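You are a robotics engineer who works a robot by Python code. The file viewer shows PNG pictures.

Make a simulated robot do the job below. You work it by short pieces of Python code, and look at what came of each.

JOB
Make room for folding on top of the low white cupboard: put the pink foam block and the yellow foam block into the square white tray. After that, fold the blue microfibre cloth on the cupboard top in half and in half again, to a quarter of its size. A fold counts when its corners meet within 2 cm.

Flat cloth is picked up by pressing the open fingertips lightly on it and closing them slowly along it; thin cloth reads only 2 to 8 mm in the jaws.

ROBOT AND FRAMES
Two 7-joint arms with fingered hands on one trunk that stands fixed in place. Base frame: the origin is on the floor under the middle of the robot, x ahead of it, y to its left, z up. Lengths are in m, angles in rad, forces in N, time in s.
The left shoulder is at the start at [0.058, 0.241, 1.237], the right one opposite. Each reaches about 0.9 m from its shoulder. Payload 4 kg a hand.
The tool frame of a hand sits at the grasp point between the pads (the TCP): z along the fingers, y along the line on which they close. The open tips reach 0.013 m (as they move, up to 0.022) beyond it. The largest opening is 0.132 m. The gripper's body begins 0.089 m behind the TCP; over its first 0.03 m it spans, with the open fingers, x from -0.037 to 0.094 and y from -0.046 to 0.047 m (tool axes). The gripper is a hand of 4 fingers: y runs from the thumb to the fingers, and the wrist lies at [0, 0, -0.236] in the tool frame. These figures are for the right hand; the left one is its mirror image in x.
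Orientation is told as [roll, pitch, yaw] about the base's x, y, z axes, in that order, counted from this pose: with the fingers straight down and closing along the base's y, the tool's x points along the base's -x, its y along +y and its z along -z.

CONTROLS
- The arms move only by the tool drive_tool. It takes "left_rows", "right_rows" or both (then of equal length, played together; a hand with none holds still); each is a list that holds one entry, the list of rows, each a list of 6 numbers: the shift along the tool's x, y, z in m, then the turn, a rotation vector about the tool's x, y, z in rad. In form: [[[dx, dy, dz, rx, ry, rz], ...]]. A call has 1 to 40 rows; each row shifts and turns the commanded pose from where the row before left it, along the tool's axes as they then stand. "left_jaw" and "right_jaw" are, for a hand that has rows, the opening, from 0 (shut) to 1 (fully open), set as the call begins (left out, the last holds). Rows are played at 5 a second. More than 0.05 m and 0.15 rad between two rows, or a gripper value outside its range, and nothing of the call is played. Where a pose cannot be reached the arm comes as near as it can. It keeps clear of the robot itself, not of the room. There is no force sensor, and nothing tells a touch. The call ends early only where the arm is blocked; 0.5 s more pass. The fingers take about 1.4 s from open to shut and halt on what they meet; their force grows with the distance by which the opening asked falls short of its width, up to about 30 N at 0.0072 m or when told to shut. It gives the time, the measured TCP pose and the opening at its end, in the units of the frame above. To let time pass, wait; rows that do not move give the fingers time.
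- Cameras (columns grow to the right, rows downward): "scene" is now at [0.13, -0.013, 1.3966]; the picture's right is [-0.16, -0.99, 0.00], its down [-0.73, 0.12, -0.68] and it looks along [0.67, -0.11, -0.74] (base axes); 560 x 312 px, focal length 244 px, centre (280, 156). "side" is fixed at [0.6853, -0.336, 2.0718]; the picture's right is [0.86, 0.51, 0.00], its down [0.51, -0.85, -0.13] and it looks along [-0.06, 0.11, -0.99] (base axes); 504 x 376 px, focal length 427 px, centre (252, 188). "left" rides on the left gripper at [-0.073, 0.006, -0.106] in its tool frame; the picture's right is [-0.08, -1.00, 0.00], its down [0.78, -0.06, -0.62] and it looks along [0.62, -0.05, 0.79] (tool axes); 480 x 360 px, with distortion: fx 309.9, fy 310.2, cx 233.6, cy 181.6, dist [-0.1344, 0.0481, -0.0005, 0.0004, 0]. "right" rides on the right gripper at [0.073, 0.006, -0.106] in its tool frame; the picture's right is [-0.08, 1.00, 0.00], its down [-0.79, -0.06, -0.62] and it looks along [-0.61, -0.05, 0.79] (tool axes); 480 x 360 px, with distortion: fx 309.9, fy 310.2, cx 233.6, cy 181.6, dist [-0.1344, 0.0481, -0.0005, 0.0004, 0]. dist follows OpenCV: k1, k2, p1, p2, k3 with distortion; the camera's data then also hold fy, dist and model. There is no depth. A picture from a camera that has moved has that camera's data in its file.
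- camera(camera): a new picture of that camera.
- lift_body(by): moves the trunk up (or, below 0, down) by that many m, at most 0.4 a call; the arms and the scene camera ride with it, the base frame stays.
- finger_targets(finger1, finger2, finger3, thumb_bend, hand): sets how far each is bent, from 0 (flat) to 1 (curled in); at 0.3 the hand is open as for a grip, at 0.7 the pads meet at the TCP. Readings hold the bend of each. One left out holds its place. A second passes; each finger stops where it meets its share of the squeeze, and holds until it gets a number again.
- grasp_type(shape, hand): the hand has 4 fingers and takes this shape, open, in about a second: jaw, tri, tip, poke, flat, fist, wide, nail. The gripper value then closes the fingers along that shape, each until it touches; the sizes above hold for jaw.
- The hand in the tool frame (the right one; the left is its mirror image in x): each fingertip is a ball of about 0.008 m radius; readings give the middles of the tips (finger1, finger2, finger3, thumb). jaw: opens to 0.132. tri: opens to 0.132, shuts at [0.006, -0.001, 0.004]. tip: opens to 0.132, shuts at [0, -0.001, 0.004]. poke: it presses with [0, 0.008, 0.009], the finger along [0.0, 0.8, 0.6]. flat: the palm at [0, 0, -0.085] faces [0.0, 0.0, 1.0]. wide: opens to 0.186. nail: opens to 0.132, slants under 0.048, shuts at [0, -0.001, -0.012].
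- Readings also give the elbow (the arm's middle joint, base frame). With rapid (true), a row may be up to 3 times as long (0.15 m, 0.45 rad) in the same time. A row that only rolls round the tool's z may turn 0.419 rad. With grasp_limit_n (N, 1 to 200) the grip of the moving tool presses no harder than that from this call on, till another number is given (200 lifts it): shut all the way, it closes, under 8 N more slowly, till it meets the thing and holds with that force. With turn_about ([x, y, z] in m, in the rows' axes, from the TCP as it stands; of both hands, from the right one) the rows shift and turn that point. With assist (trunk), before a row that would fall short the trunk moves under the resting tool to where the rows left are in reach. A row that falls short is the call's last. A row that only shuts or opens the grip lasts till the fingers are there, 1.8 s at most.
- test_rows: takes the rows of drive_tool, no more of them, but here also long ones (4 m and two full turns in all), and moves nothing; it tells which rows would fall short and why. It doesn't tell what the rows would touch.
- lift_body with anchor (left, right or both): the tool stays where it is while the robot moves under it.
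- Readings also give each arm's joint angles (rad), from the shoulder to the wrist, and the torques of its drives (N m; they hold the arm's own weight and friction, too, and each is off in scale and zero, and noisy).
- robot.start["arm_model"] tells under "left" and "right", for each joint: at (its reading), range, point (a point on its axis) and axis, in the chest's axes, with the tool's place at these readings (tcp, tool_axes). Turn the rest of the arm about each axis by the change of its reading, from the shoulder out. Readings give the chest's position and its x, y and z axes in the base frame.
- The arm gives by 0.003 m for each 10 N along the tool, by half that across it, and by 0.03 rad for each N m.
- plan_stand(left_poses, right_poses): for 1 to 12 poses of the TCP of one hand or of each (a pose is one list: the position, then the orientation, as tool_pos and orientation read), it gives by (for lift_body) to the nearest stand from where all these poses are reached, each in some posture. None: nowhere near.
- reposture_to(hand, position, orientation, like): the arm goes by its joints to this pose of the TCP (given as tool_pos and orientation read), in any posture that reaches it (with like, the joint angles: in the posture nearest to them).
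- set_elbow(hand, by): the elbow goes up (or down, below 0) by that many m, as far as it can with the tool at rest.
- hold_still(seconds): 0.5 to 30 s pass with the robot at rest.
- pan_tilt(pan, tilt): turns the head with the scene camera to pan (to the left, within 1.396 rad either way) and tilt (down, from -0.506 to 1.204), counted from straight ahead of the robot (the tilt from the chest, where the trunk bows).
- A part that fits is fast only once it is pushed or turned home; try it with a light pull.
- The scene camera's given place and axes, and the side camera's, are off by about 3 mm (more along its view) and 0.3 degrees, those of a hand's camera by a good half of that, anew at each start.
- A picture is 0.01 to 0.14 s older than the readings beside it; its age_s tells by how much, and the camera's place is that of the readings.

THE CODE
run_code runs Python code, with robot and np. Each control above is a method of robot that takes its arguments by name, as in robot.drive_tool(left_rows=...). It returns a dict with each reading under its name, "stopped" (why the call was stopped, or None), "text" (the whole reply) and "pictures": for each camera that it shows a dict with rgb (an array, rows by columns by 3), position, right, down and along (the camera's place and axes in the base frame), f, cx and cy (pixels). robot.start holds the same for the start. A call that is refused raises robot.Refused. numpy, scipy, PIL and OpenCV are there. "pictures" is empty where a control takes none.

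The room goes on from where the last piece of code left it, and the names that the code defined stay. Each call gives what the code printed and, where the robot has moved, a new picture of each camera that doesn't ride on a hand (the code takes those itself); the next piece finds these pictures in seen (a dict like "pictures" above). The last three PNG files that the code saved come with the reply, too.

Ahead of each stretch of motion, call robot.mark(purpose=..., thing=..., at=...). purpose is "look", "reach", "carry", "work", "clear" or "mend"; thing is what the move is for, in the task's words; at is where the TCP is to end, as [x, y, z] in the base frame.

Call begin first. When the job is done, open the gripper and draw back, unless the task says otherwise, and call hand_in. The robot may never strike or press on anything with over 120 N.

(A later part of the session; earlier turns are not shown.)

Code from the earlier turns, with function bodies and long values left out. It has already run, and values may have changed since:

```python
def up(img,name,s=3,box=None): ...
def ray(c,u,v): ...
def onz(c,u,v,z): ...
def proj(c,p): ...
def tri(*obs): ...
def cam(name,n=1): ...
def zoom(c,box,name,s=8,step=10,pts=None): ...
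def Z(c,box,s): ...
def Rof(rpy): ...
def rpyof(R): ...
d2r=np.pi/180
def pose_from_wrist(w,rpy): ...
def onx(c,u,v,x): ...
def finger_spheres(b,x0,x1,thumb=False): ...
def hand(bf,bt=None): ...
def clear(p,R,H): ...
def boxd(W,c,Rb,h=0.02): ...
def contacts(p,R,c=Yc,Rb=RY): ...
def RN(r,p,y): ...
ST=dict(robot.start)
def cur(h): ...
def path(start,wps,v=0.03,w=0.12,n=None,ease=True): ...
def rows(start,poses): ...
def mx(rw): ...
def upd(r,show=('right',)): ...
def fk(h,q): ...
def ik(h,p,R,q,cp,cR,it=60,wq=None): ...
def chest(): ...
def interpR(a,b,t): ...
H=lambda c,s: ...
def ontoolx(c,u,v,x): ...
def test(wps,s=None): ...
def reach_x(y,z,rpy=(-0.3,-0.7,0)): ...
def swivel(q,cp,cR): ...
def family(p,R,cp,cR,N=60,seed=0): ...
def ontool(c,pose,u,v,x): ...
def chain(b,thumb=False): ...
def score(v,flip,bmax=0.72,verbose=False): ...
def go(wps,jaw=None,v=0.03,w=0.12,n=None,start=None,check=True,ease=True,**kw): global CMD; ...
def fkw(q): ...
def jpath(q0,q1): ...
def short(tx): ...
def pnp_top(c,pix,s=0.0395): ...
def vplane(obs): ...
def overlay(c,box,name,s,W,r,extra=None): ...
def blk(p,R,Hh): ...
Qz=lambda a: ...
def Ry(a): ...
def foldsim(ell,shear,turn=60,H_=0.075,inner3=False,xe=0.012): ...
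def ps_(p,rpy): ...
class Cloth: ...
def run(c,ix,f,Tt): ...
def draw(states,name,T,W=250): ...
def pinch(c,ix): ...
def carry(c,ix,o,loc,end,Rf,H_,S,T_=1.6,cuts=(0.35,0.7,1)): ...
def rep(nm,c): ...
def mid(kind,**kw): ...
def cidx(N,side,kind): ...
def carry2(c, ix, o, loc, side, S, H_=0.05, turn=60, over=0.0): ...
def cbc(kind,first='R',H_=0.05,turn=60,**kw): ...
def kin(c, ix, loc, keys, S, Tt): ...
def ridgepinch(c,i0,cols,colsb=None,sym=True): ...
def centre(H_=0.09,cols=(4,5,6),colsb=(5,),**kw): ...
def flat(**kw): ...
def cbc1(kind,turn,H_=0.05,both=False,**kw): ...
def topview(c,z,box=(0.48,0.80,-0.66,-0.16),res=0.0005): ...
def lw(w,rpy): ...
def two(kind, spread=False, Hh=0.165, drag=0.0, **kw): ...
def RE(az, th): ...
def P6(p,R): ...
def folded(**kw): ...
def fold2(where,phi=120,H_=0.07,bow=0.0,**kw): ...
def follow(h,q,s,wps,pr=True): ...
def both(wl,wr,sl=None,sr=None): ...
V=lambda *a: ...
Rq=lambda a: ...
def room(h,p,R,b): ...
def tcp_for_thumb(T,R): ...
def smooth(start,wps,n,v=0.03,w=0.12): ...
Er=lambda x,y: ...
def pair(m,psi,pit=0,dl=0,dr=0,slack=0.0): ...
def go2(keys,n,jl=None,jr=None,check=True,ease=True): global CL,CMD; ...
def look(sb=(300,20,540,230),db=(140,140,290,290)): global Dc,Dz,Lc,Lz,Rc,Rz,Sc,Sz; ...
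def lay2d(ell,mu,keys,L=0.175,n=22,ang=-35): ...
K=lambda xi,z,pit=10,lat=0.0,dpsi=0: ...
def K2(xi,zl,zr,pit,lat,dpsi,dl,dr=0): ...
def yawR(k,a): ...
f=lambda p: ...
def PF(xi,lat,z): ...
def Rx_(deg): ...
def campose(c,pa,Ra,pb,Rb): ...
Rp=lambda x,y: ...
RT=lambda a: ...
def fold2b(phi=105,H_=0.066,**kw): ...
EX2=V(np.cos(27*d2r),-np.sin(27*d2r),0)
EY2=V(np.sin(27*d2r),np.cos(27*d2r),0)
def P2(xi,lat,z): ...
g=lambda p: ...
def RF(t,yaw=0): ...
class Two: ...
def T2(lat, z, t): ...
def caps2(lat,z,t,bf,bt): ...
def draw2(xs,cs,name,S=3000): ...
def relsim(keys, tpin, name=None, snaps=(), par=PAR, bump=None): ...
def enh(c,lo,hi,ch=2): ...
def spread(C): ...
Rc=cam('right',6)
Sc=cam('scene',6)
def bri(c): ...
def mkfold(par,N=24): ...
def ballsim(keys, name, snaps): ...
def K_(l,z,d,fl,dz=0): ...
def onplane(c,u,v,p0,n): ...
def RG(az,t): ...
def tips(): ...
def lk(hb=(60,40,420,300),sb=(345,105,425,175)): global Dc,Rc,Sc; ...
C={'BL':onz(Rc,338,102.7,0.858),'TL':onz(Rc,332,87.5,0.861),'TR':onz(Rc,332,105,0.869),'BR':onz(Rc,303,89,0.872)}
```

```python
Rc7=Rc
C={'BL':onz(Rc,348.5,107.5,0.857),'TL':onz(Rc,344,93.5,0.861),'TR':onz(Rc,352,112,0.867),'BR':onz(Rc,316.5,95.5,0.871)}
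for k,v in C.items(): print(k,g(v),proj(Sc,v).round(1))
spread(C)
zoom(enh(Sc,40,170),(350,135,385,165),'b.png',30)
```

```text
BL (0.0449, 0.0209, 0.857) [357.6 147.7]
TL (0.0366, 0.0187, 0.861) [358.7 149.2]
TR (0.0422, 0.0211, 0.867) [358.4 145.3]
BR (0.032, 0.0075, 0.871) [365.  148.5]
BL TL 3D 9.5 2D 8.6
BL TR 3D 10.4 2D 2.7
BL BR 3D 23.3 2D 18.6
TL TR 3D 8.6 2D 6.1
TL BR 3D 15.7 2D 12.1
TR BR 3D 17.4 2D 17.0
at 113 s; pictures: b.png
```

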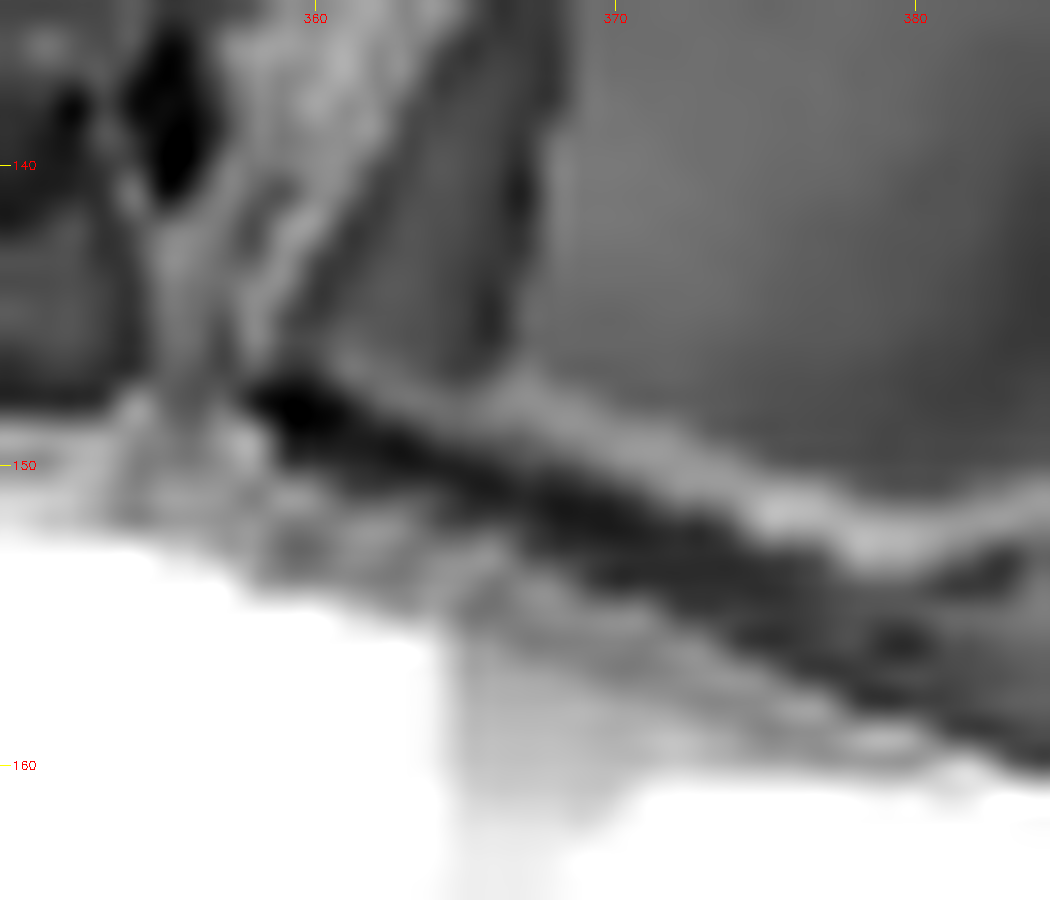

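```python
p,R=cur('right');tl=np.array(ST['right_fingertips'][3]);Tc=p+R@tl
def at_thumb(T,R_,tl=tl): return (np.array(T)-R_@tl,R_)
T1=Tc+V(0,0,0.8735-Tc[2])
ps=[at_thumb(Tc+(T1-Tc)*w,RG(56,10-26*u)) for w,u in ((0.1,0.12),(0.35,0.38),(0.62,0.65),(0.87,0.88),(1,1))]
rw=rows((p,R),ps);print(mx(rw),short(robot.test_rows(right_rows=[rw])['text']),[round(room('right',a,b,0.56)[0],4) for a,b in ps])
robot.mark(purpose='work',thing='blue microfibre cloth',at=[float(a) for a in ps[-1][0]])
r=upd(robot.drive_tool(right_rows=[rw]));CMD=ps[-1]
print(tips())
lk()
```

```text
(5, np.float64(0.002), np.float64(0.123)) every row is in reach [np.float64(0.0093), np.float64(0.0146), np.float64(0.0124), np.float64(0.0103), np.float64(0.0092)]
t 114.1 stopped None
right [0.5739, -0.2917, 0.8865] [ 16.4  -0.1 -33.7] gap 0.0819 bend [0.37, 0.37, 0.37, 0.56] 
  q [2.623, 1.086, 0.794, 1.981, -1.26, -1.052, -0.267] elbow [0.2866, -0.5336, 1.1798] 
  tq [11.97, -6.03, 6.2, -2.08, 0.1, 0.46, -0.06]
[(0.0374, 0.0344, 0.8999), (0.0597, 0.031, 0.8991), (0.0831, 0.0277, 0.8993), (0.0494, -0.0594, 0.8744)]
at 114 s; pictures: scene, side, a.png, b.png, c.png
```

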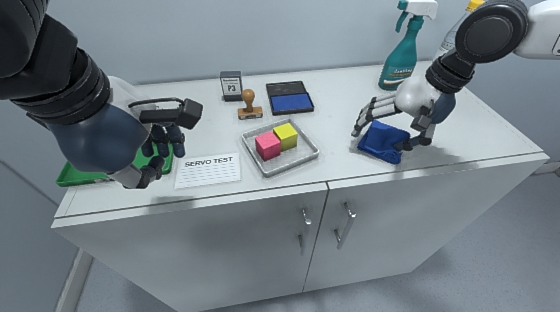

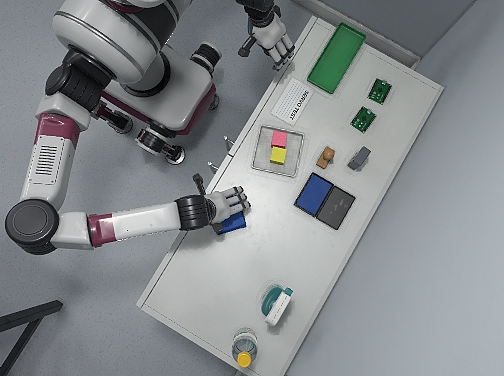

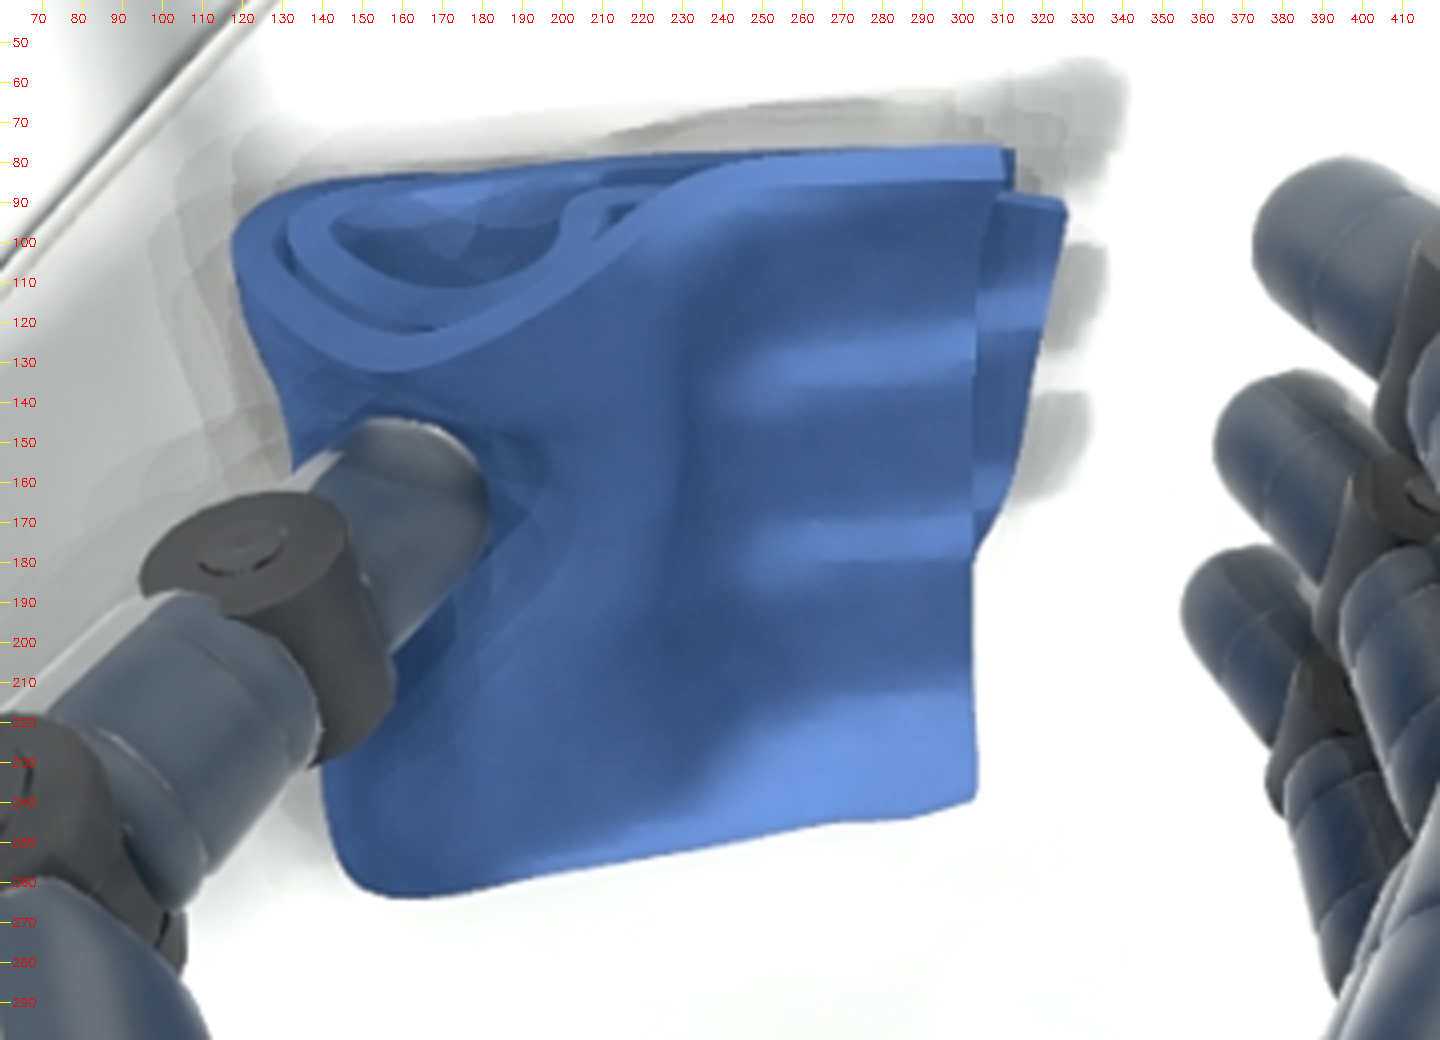

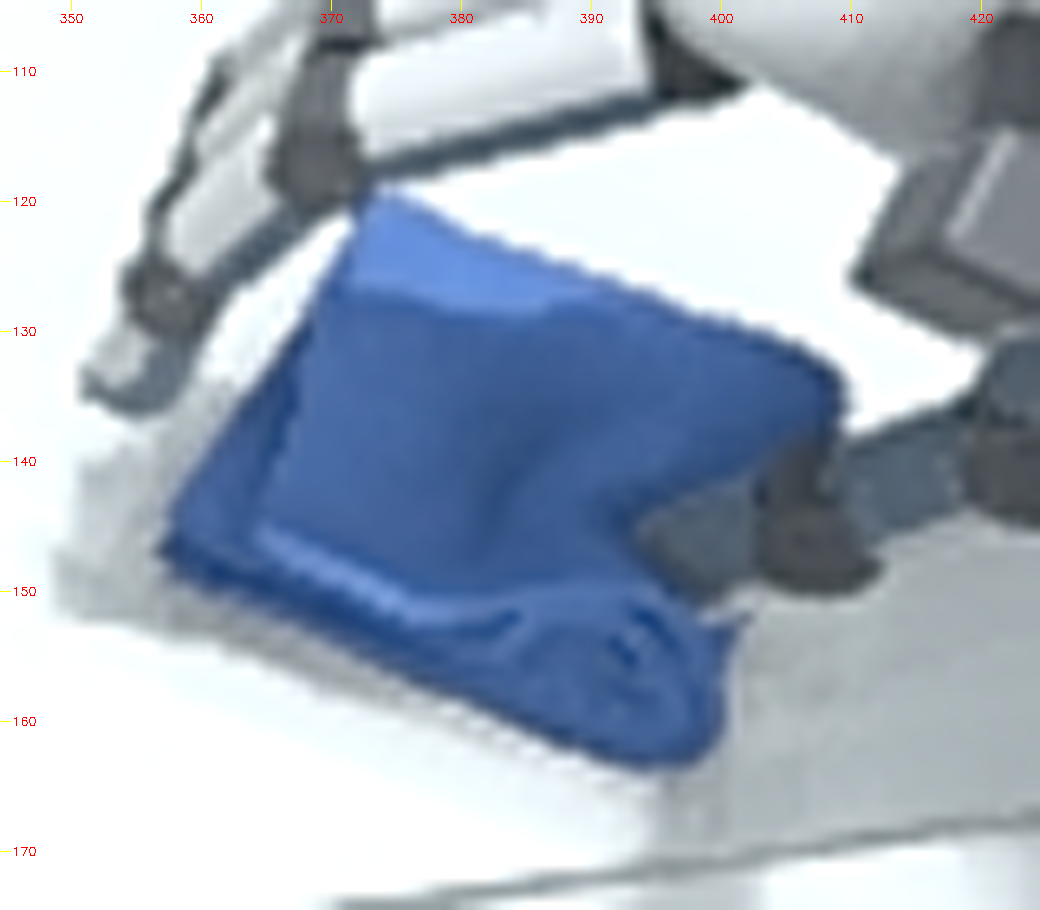

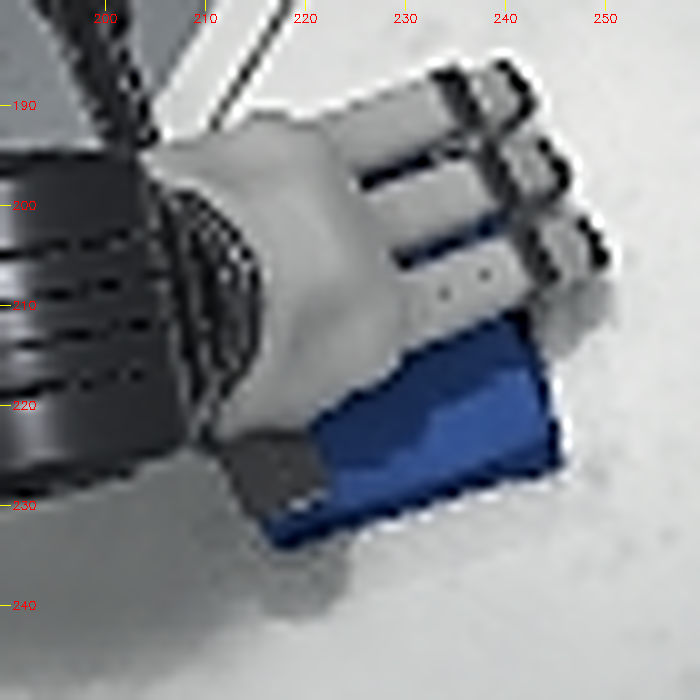

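```python
Rc8=Rc
zoom(enh(Sc,40,190),(350,130,405,168),'b.png',24)
zoom(enh(Rc,50,170),(110,65,340,200),'a.png',6)
for nm,uv,zs in (('BR',(309.5,80.5),(0.871,0.875,0.879,0.883)),('TL',(313,77),(0.859,0.861)),('TR',(326.5,92),(0.865,0.868,0.871))):
    print(nm,[(g(onz(Rc,*uv,z)),proj(Sc,onz(Rc,*uv,z)).round(1).tolist()) for z in zs])
print('BL',g(onz(Sc,356.5,146.7,0.857)))
nrm=EX2*np.cos(7*d2r)-EY2*np.sin(7*d2r)
for x0 in (0.027,0.031):
    p0=P2(x0,-0.03,0)
    print(x0,[g(onplane(Rc,u,v,p0,nrm)) for u,v in ((118,100),(135,124),(157,132),(190,121),(215,104),(240,89),(270,85),(309,84))])
```

```text
BR [((0.0354, 0.0139, 0.871), [362.3, 146.8]), ((0.0335, 0.0118, 0.875), [363.7, 146.3]), ((0.0316, 0.0098, 0.879), [365.1, 145.7]), ((0.0296, 0.0078, 0.883), [366.5, 145.2])]
TL [((0.04, 0.0219, 0.859), [357.4, 148.5]), ((0.039, 0.0208, 0.861), [358.0, 148.2])]
TR [((0.0467, 0.0256, 0.865), [356.5, 144.1]), ((0.0451, 0.0239, 0.868), [357.6, 143.8]), ((0.0434, 0.0222, 0.871), [358.6, 143.4])]
BL (0.0472, 0.0239, 0.857)
0.027 [(0.0224, -0.0674, 0.861), (0.0232, -0.0609, 0.8877), (0.024, -0.054, 0.8972), (0.0255, -0.0426, 0.8942), (0.0268, -0.0315, 0.8845), (0.0284, -0.0188, 0.8746), (0.0299, -0.0064, 0.8759), (0.0317, 0.0082, 0.8817)]
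0.031 [(0.0262, -0.0692, 0.85), (0.027, -0.0622, 0.879), (0.028, -0.0547, 0.8893), (0.0295, -0.0423, 0.8861), (0.031, -0.0303, 0.8755), (0.0327, -0.0165, 0.8648), (0.0343, -0.003, 0.8662), (0.0363, 0.0128, 0.8725)]
at 114 s; pictures: b.png, a.png
```

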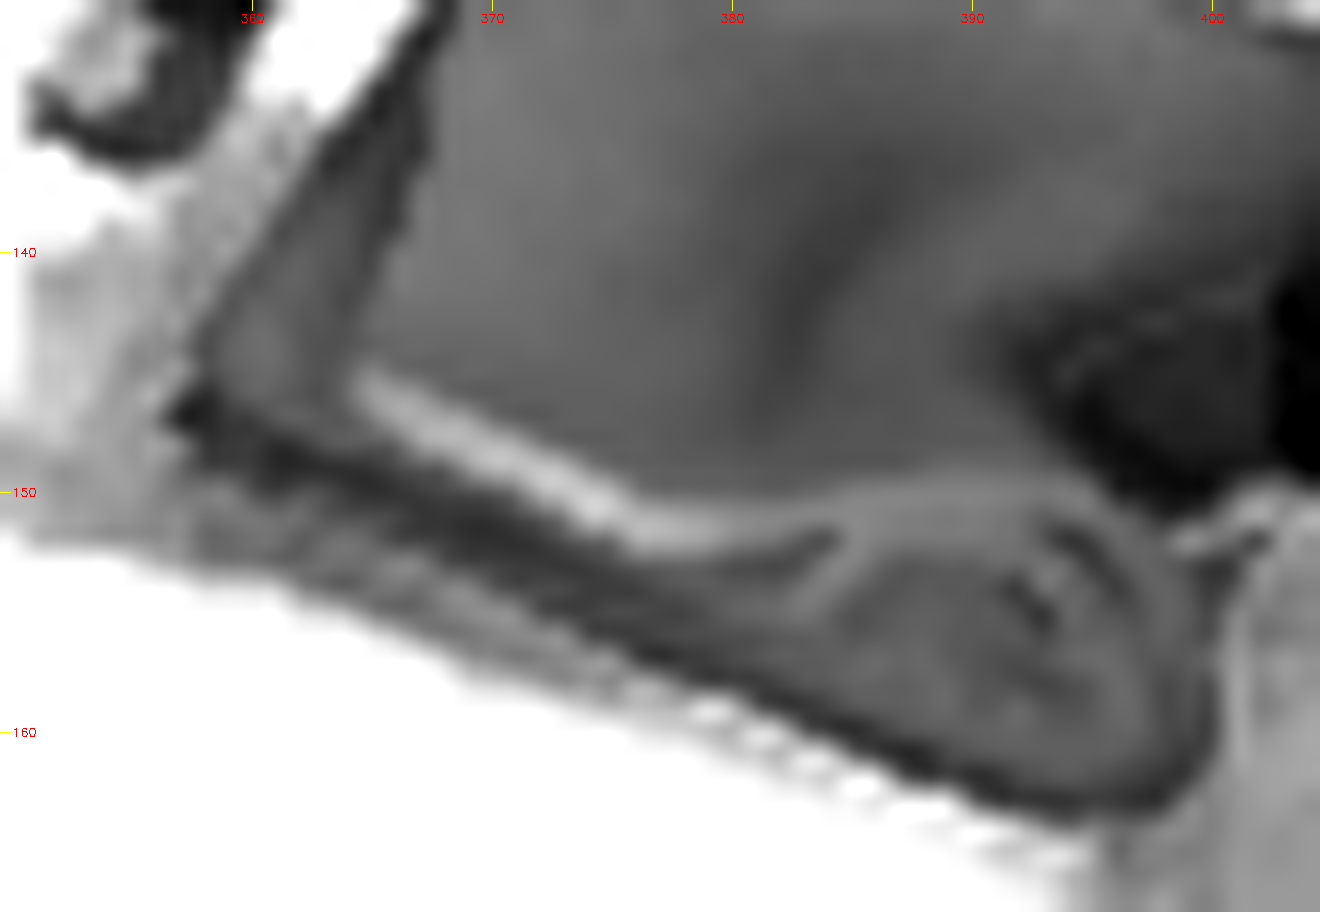

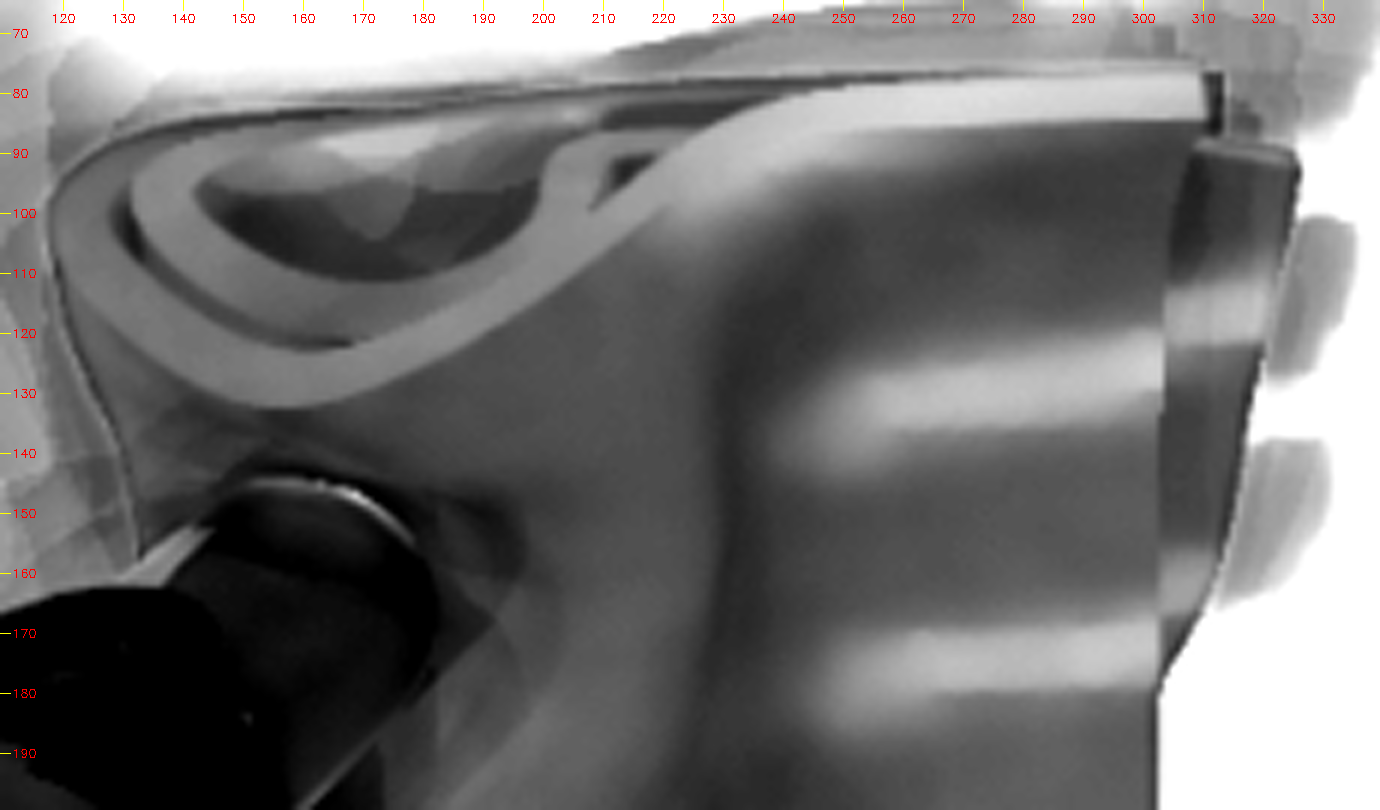

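```python
print('B edge',[g(onz(Rc,*uv,0.874)) for uv in ((304,105),(303,125),(302.5,150))])
print('T edge',[g(onz(Rc,*uv,0.867)) for uv in ((323,105),(320,120),(315,150))])
r=upd(robot.finger_targets(finger2=0.50,thumb_bend=0.565,hand='right'))
print(tips())
p,R=cur('right');tl=np.array(ST['right_fingertips'][3]);Tc=p+R@tl;f2=np.array(ST['right_fingertips'][1])
E56=V(np.cos(56*d2r),np.sin(56*d2r),0)
T1=Tc+E56*0.0022+V(0,0,0.8732-Tc[2])
for t in (-3,-2,-1,0): a,b=at_thumb(T1,RG(56,t),tl);print(t,g(a+b@f2))
```

```text
B edge [(0.0447, 0.009, 0.874), (0.0548, 0.0079, 0.874), (0.0687, 0.0068, 0.874)]
T edge [(0.0519, 0.0225, 0.867), (0.0597, 0.0206, 0.867), (0.077, 0.0172, 0.867)]
t 115.3 stopped None
right [0.5739, -0.2918, 0.8865] [ 16.4  -0.1 -33.7] gap 0.0818 bend [0.37, 0.5, 0.37, 0.56] 
  q [2.623, 1.086, 0.794, 1.981, -1.26, -1.052, -0.267] elbow [0.2866, -0.5336, 1.1798] 
  tq [11.37, -5.89, 6.14, -2.14, 0.1, 0.3, -0.08]
[(0.0375, 0.0343, 0.8999), (0.0584, 0.0109, 0.8936), (0.0831, 0.0276, 0.8993), (0.0497, -0.0582, 0.8727)]
-3 (0.0593, 0.016, 0.8773)
-2 (0.0593, 0.016, 0.876)
-1 (0.0593, 0.0161, 0.8748)
0 (0.0593, 0.0161, 0.8735)
at 115 s; pictures: scene, side
```

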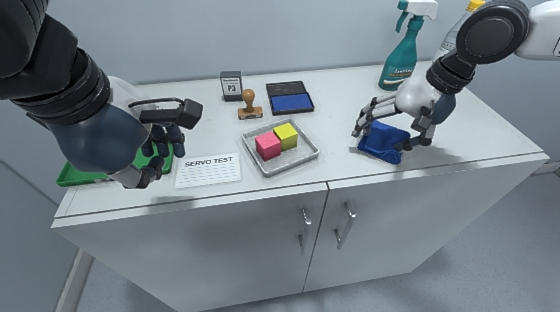

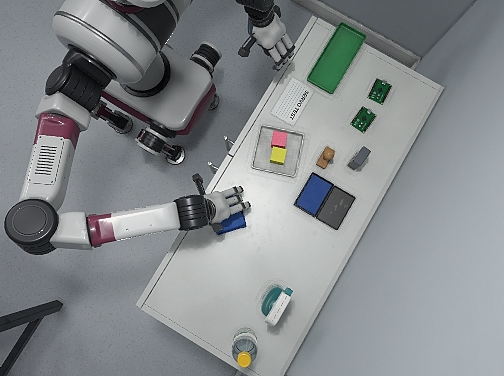

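```python
T1=Tc+E56*0.0022+V(0,0,0.8727-Tc[2])
ps=[at_thumb(Tc+(T1-Tc)*u,RG(56,-16.4+16.0*u),tl) for u in (0.25,0.6,0.88,1)]
rw=rows((p,R),ps);print(mx(rw))
robot.mark(purpose='work',thing='blue microfibre cloth',at=[float(a) for a in ps[-1][0]])
r=upd(robot.drive_tool(right_rows=[rw]));CMD=ps[-1]
print(tips())
lk()
```

```text
(4, np.float64(0.003), np.float64(0.098))
t 116.4 stopped None
right [0.5756, -0.287, 0.8788] [  0.3   0.1 -34.3] gap 0.0822 bend [0.37, 0.5, 0.37, 0.56] 
  q [2.592, 0.84, 0.768, 1.873, -1.216, -1.201, -0.183] elbow [0.3434, -0.4848, 1.2144] 
  tq [13.18, -3.42, 5.06, -2.99, -0.02, -0.09, -0.06]
[(0.0375, 0.0408, 0.8747), (0.0581, 0.0163, 0.8743), (0.0831, 0.0335, 0.8744), (0.0489, -0.0577, 0.8761)]
at 116 s; pictures: scene, side, a.png, b.png, c.png
```

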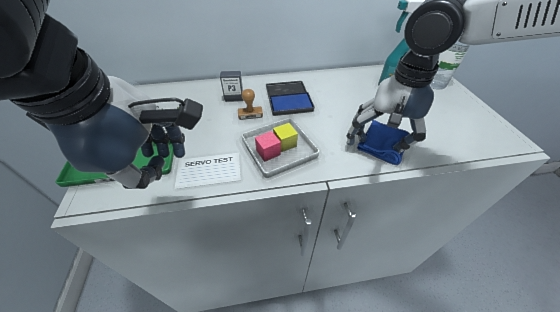

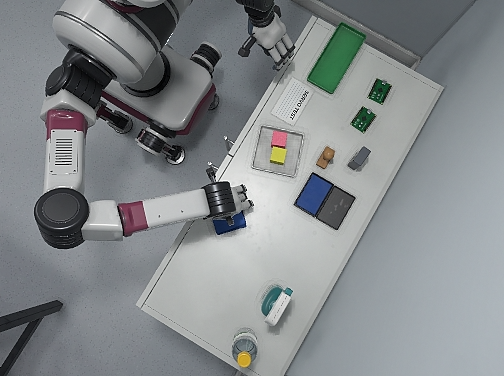

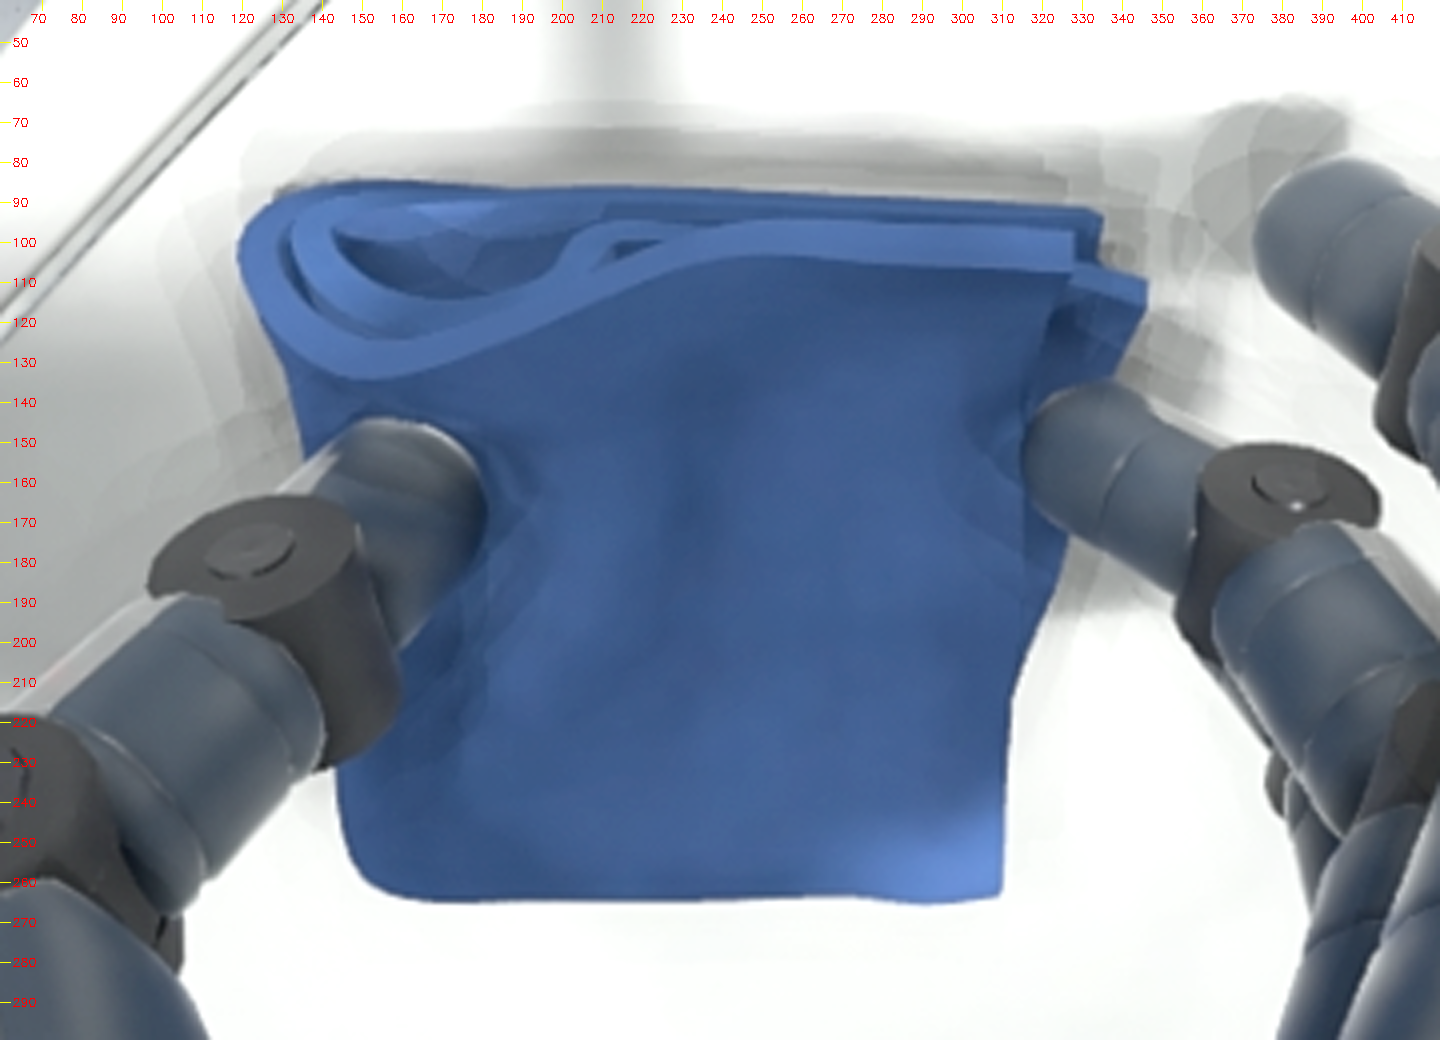

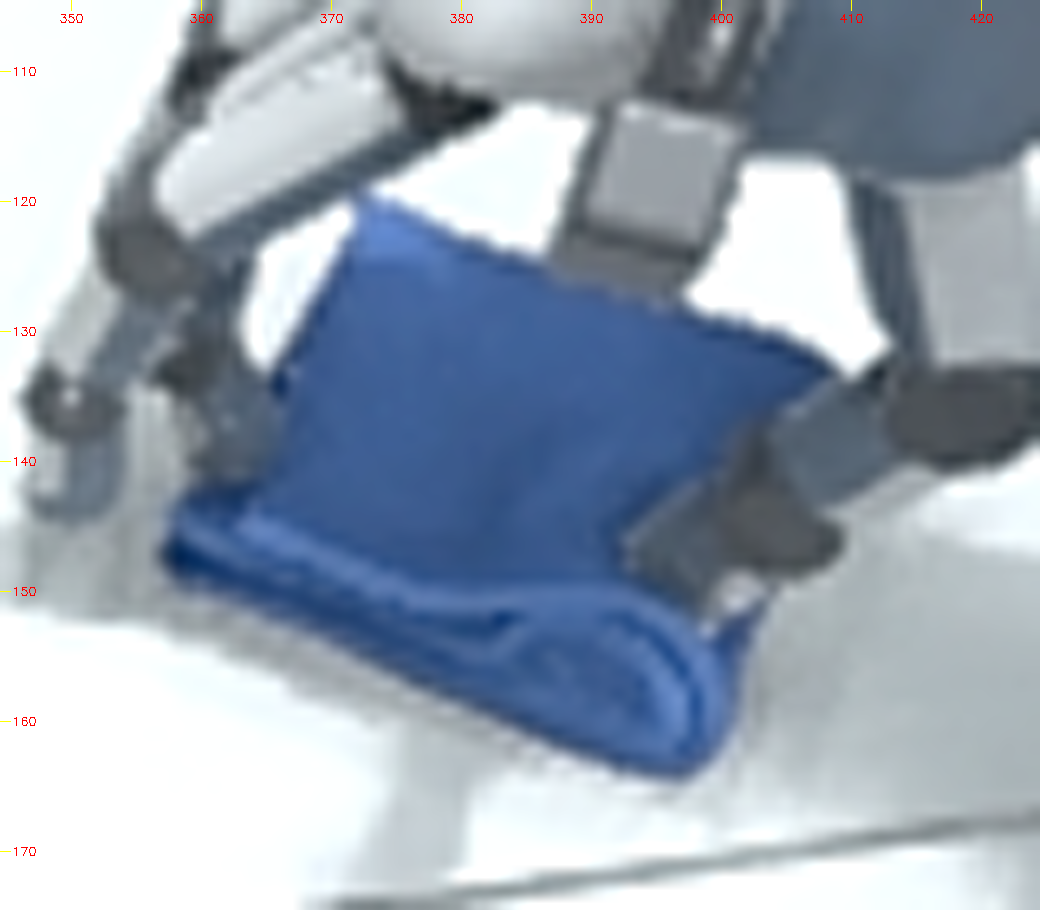

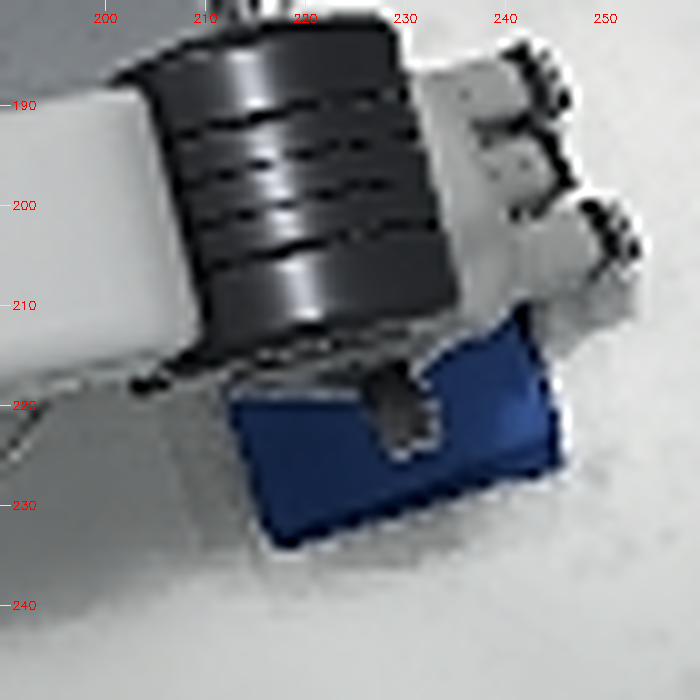

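```python
Rc9=Rc
r=upd(robot.finger_targets(finger2=0.44,thumb_bend=0.565,hand='right'))
print(tips())
lk()
```

```text
t 117.2 stopped None
right [0.5755, -0.2869, 0.879] [  0.2   0.1 -34.3] gap 0.0822 bend [0.37, 0.44, 0.37, 0.56] 
  q [2.592, 0.838, 0.768, 1.873, -1.216, -1.201, -0.182] elbow [0.3433, -0.4821, 1.2205] 
  tq [13.49, -3.41, 5.59, -2.69, 0.06, 0.06, -0.09]
[(0.0374, 0.0408, 0.8748), (0.0587, 0.0253, 0.8741), (0.083, 0.0336, 0.8745), (0.0482, -0.0558, 0.8757)]
at 117 s; pictures: scene, side, a.png, b.png, c.png
```

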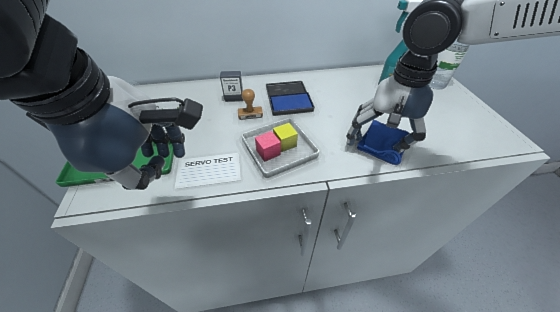

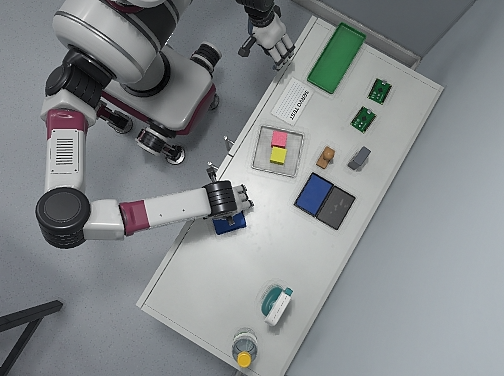

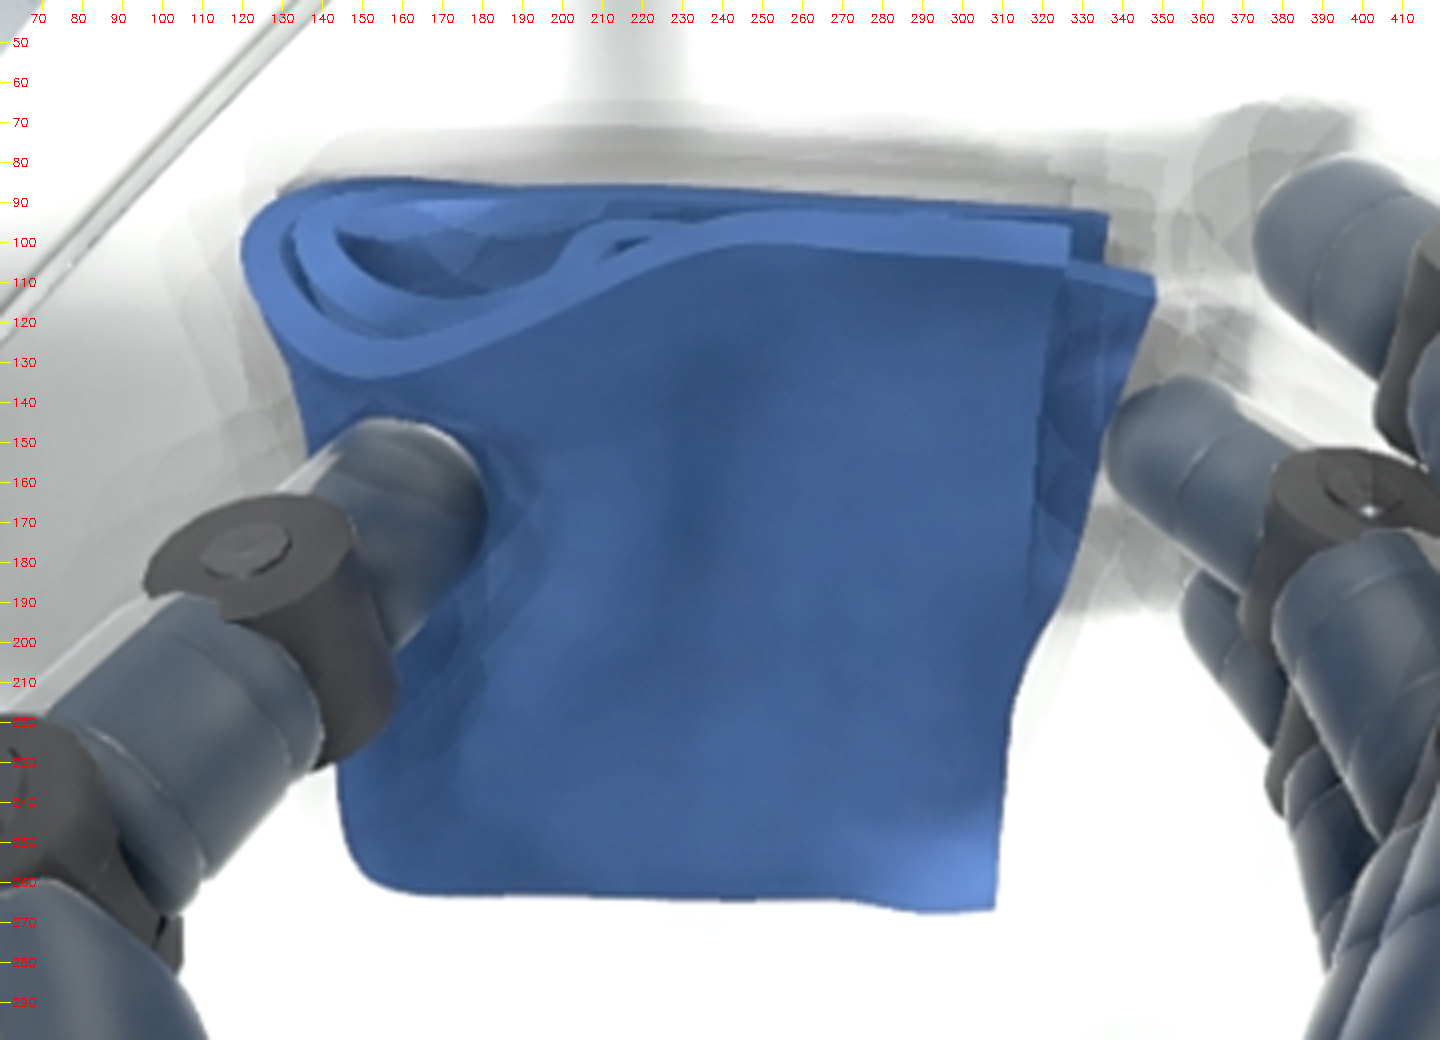

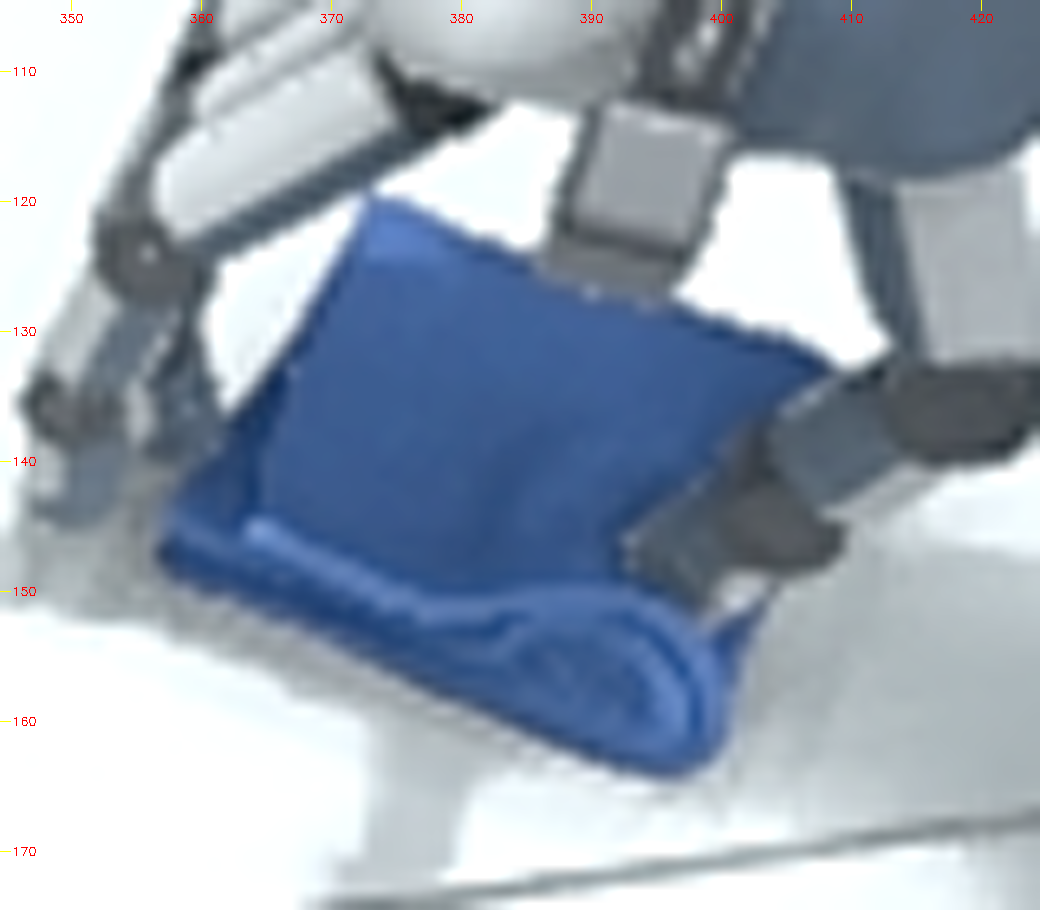

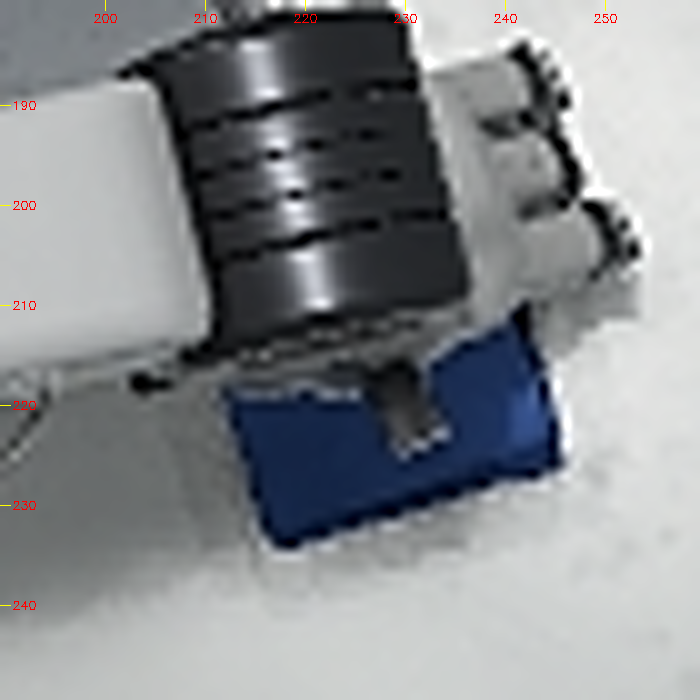

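```python
Rc10=Rc
zoom(enh(Rc,45,150),(290,80,365,135),'a.png',16)
zoom(enh(Sc,40,190),(350,130,405,168),'b.png',24)
for nm,a,b in (('BR',(309.5,80.5),(326.5,101)),('TL',(313,77),(337,93.5)),('TR',(326.5,92),(348,111.5))):
    p,e=tri((Rc8,)+a,(Rc,)+b);print(nm,g(p),e,proj(Sc,p).round(1))
for nm,uv,zs in (('BR',(326.5,101),(0.871,0.875,0.879)),('TL',(337,93.5),(0.859,0.861)),('TR',(348,111.5),(0.865,0.868,0.871))):
    print(nm,[(g(onz(Rc,*uv,z)),proj(Sc,onz(Rc,*uv,z)).round(1).tolist()) for z in zs])
```

```text
BR (0.0358, 0.0139, 0.8711) [0.0004, 0.0004] [362.3 146.7]
TL (0.039, 0.0209, 0.8608) [0.0002, 0.0002] [357.9 148.3]
TR (0.0437, 0.0228, 0.8696) [0.0004, 0.0004] [358.2 143.8]
BR [((0.0364, 0.014, 0.871), [362.2, 146.5]), ((0.0344, 0.013, 0.875), [363.1, 145.9]), ((0.0325, 0.0121, 0.879), [363.9, 145.2])]
TL [((0.0396, 0.0214, 0.859), [357.5, 148.7]), ((0.0387, 0.0208, 0.861), [358.0, 148.4])]
TR [((0.0458, 0.0243, 0.865), [357.1, 144.5]), ((0.0441, 0.0233, 0.868), [357.8, 144.1]), ((0.0425, 0.0224, 0.871), [358.5, 143.7])]
at 117 s; pictures: a.png, b.png
```

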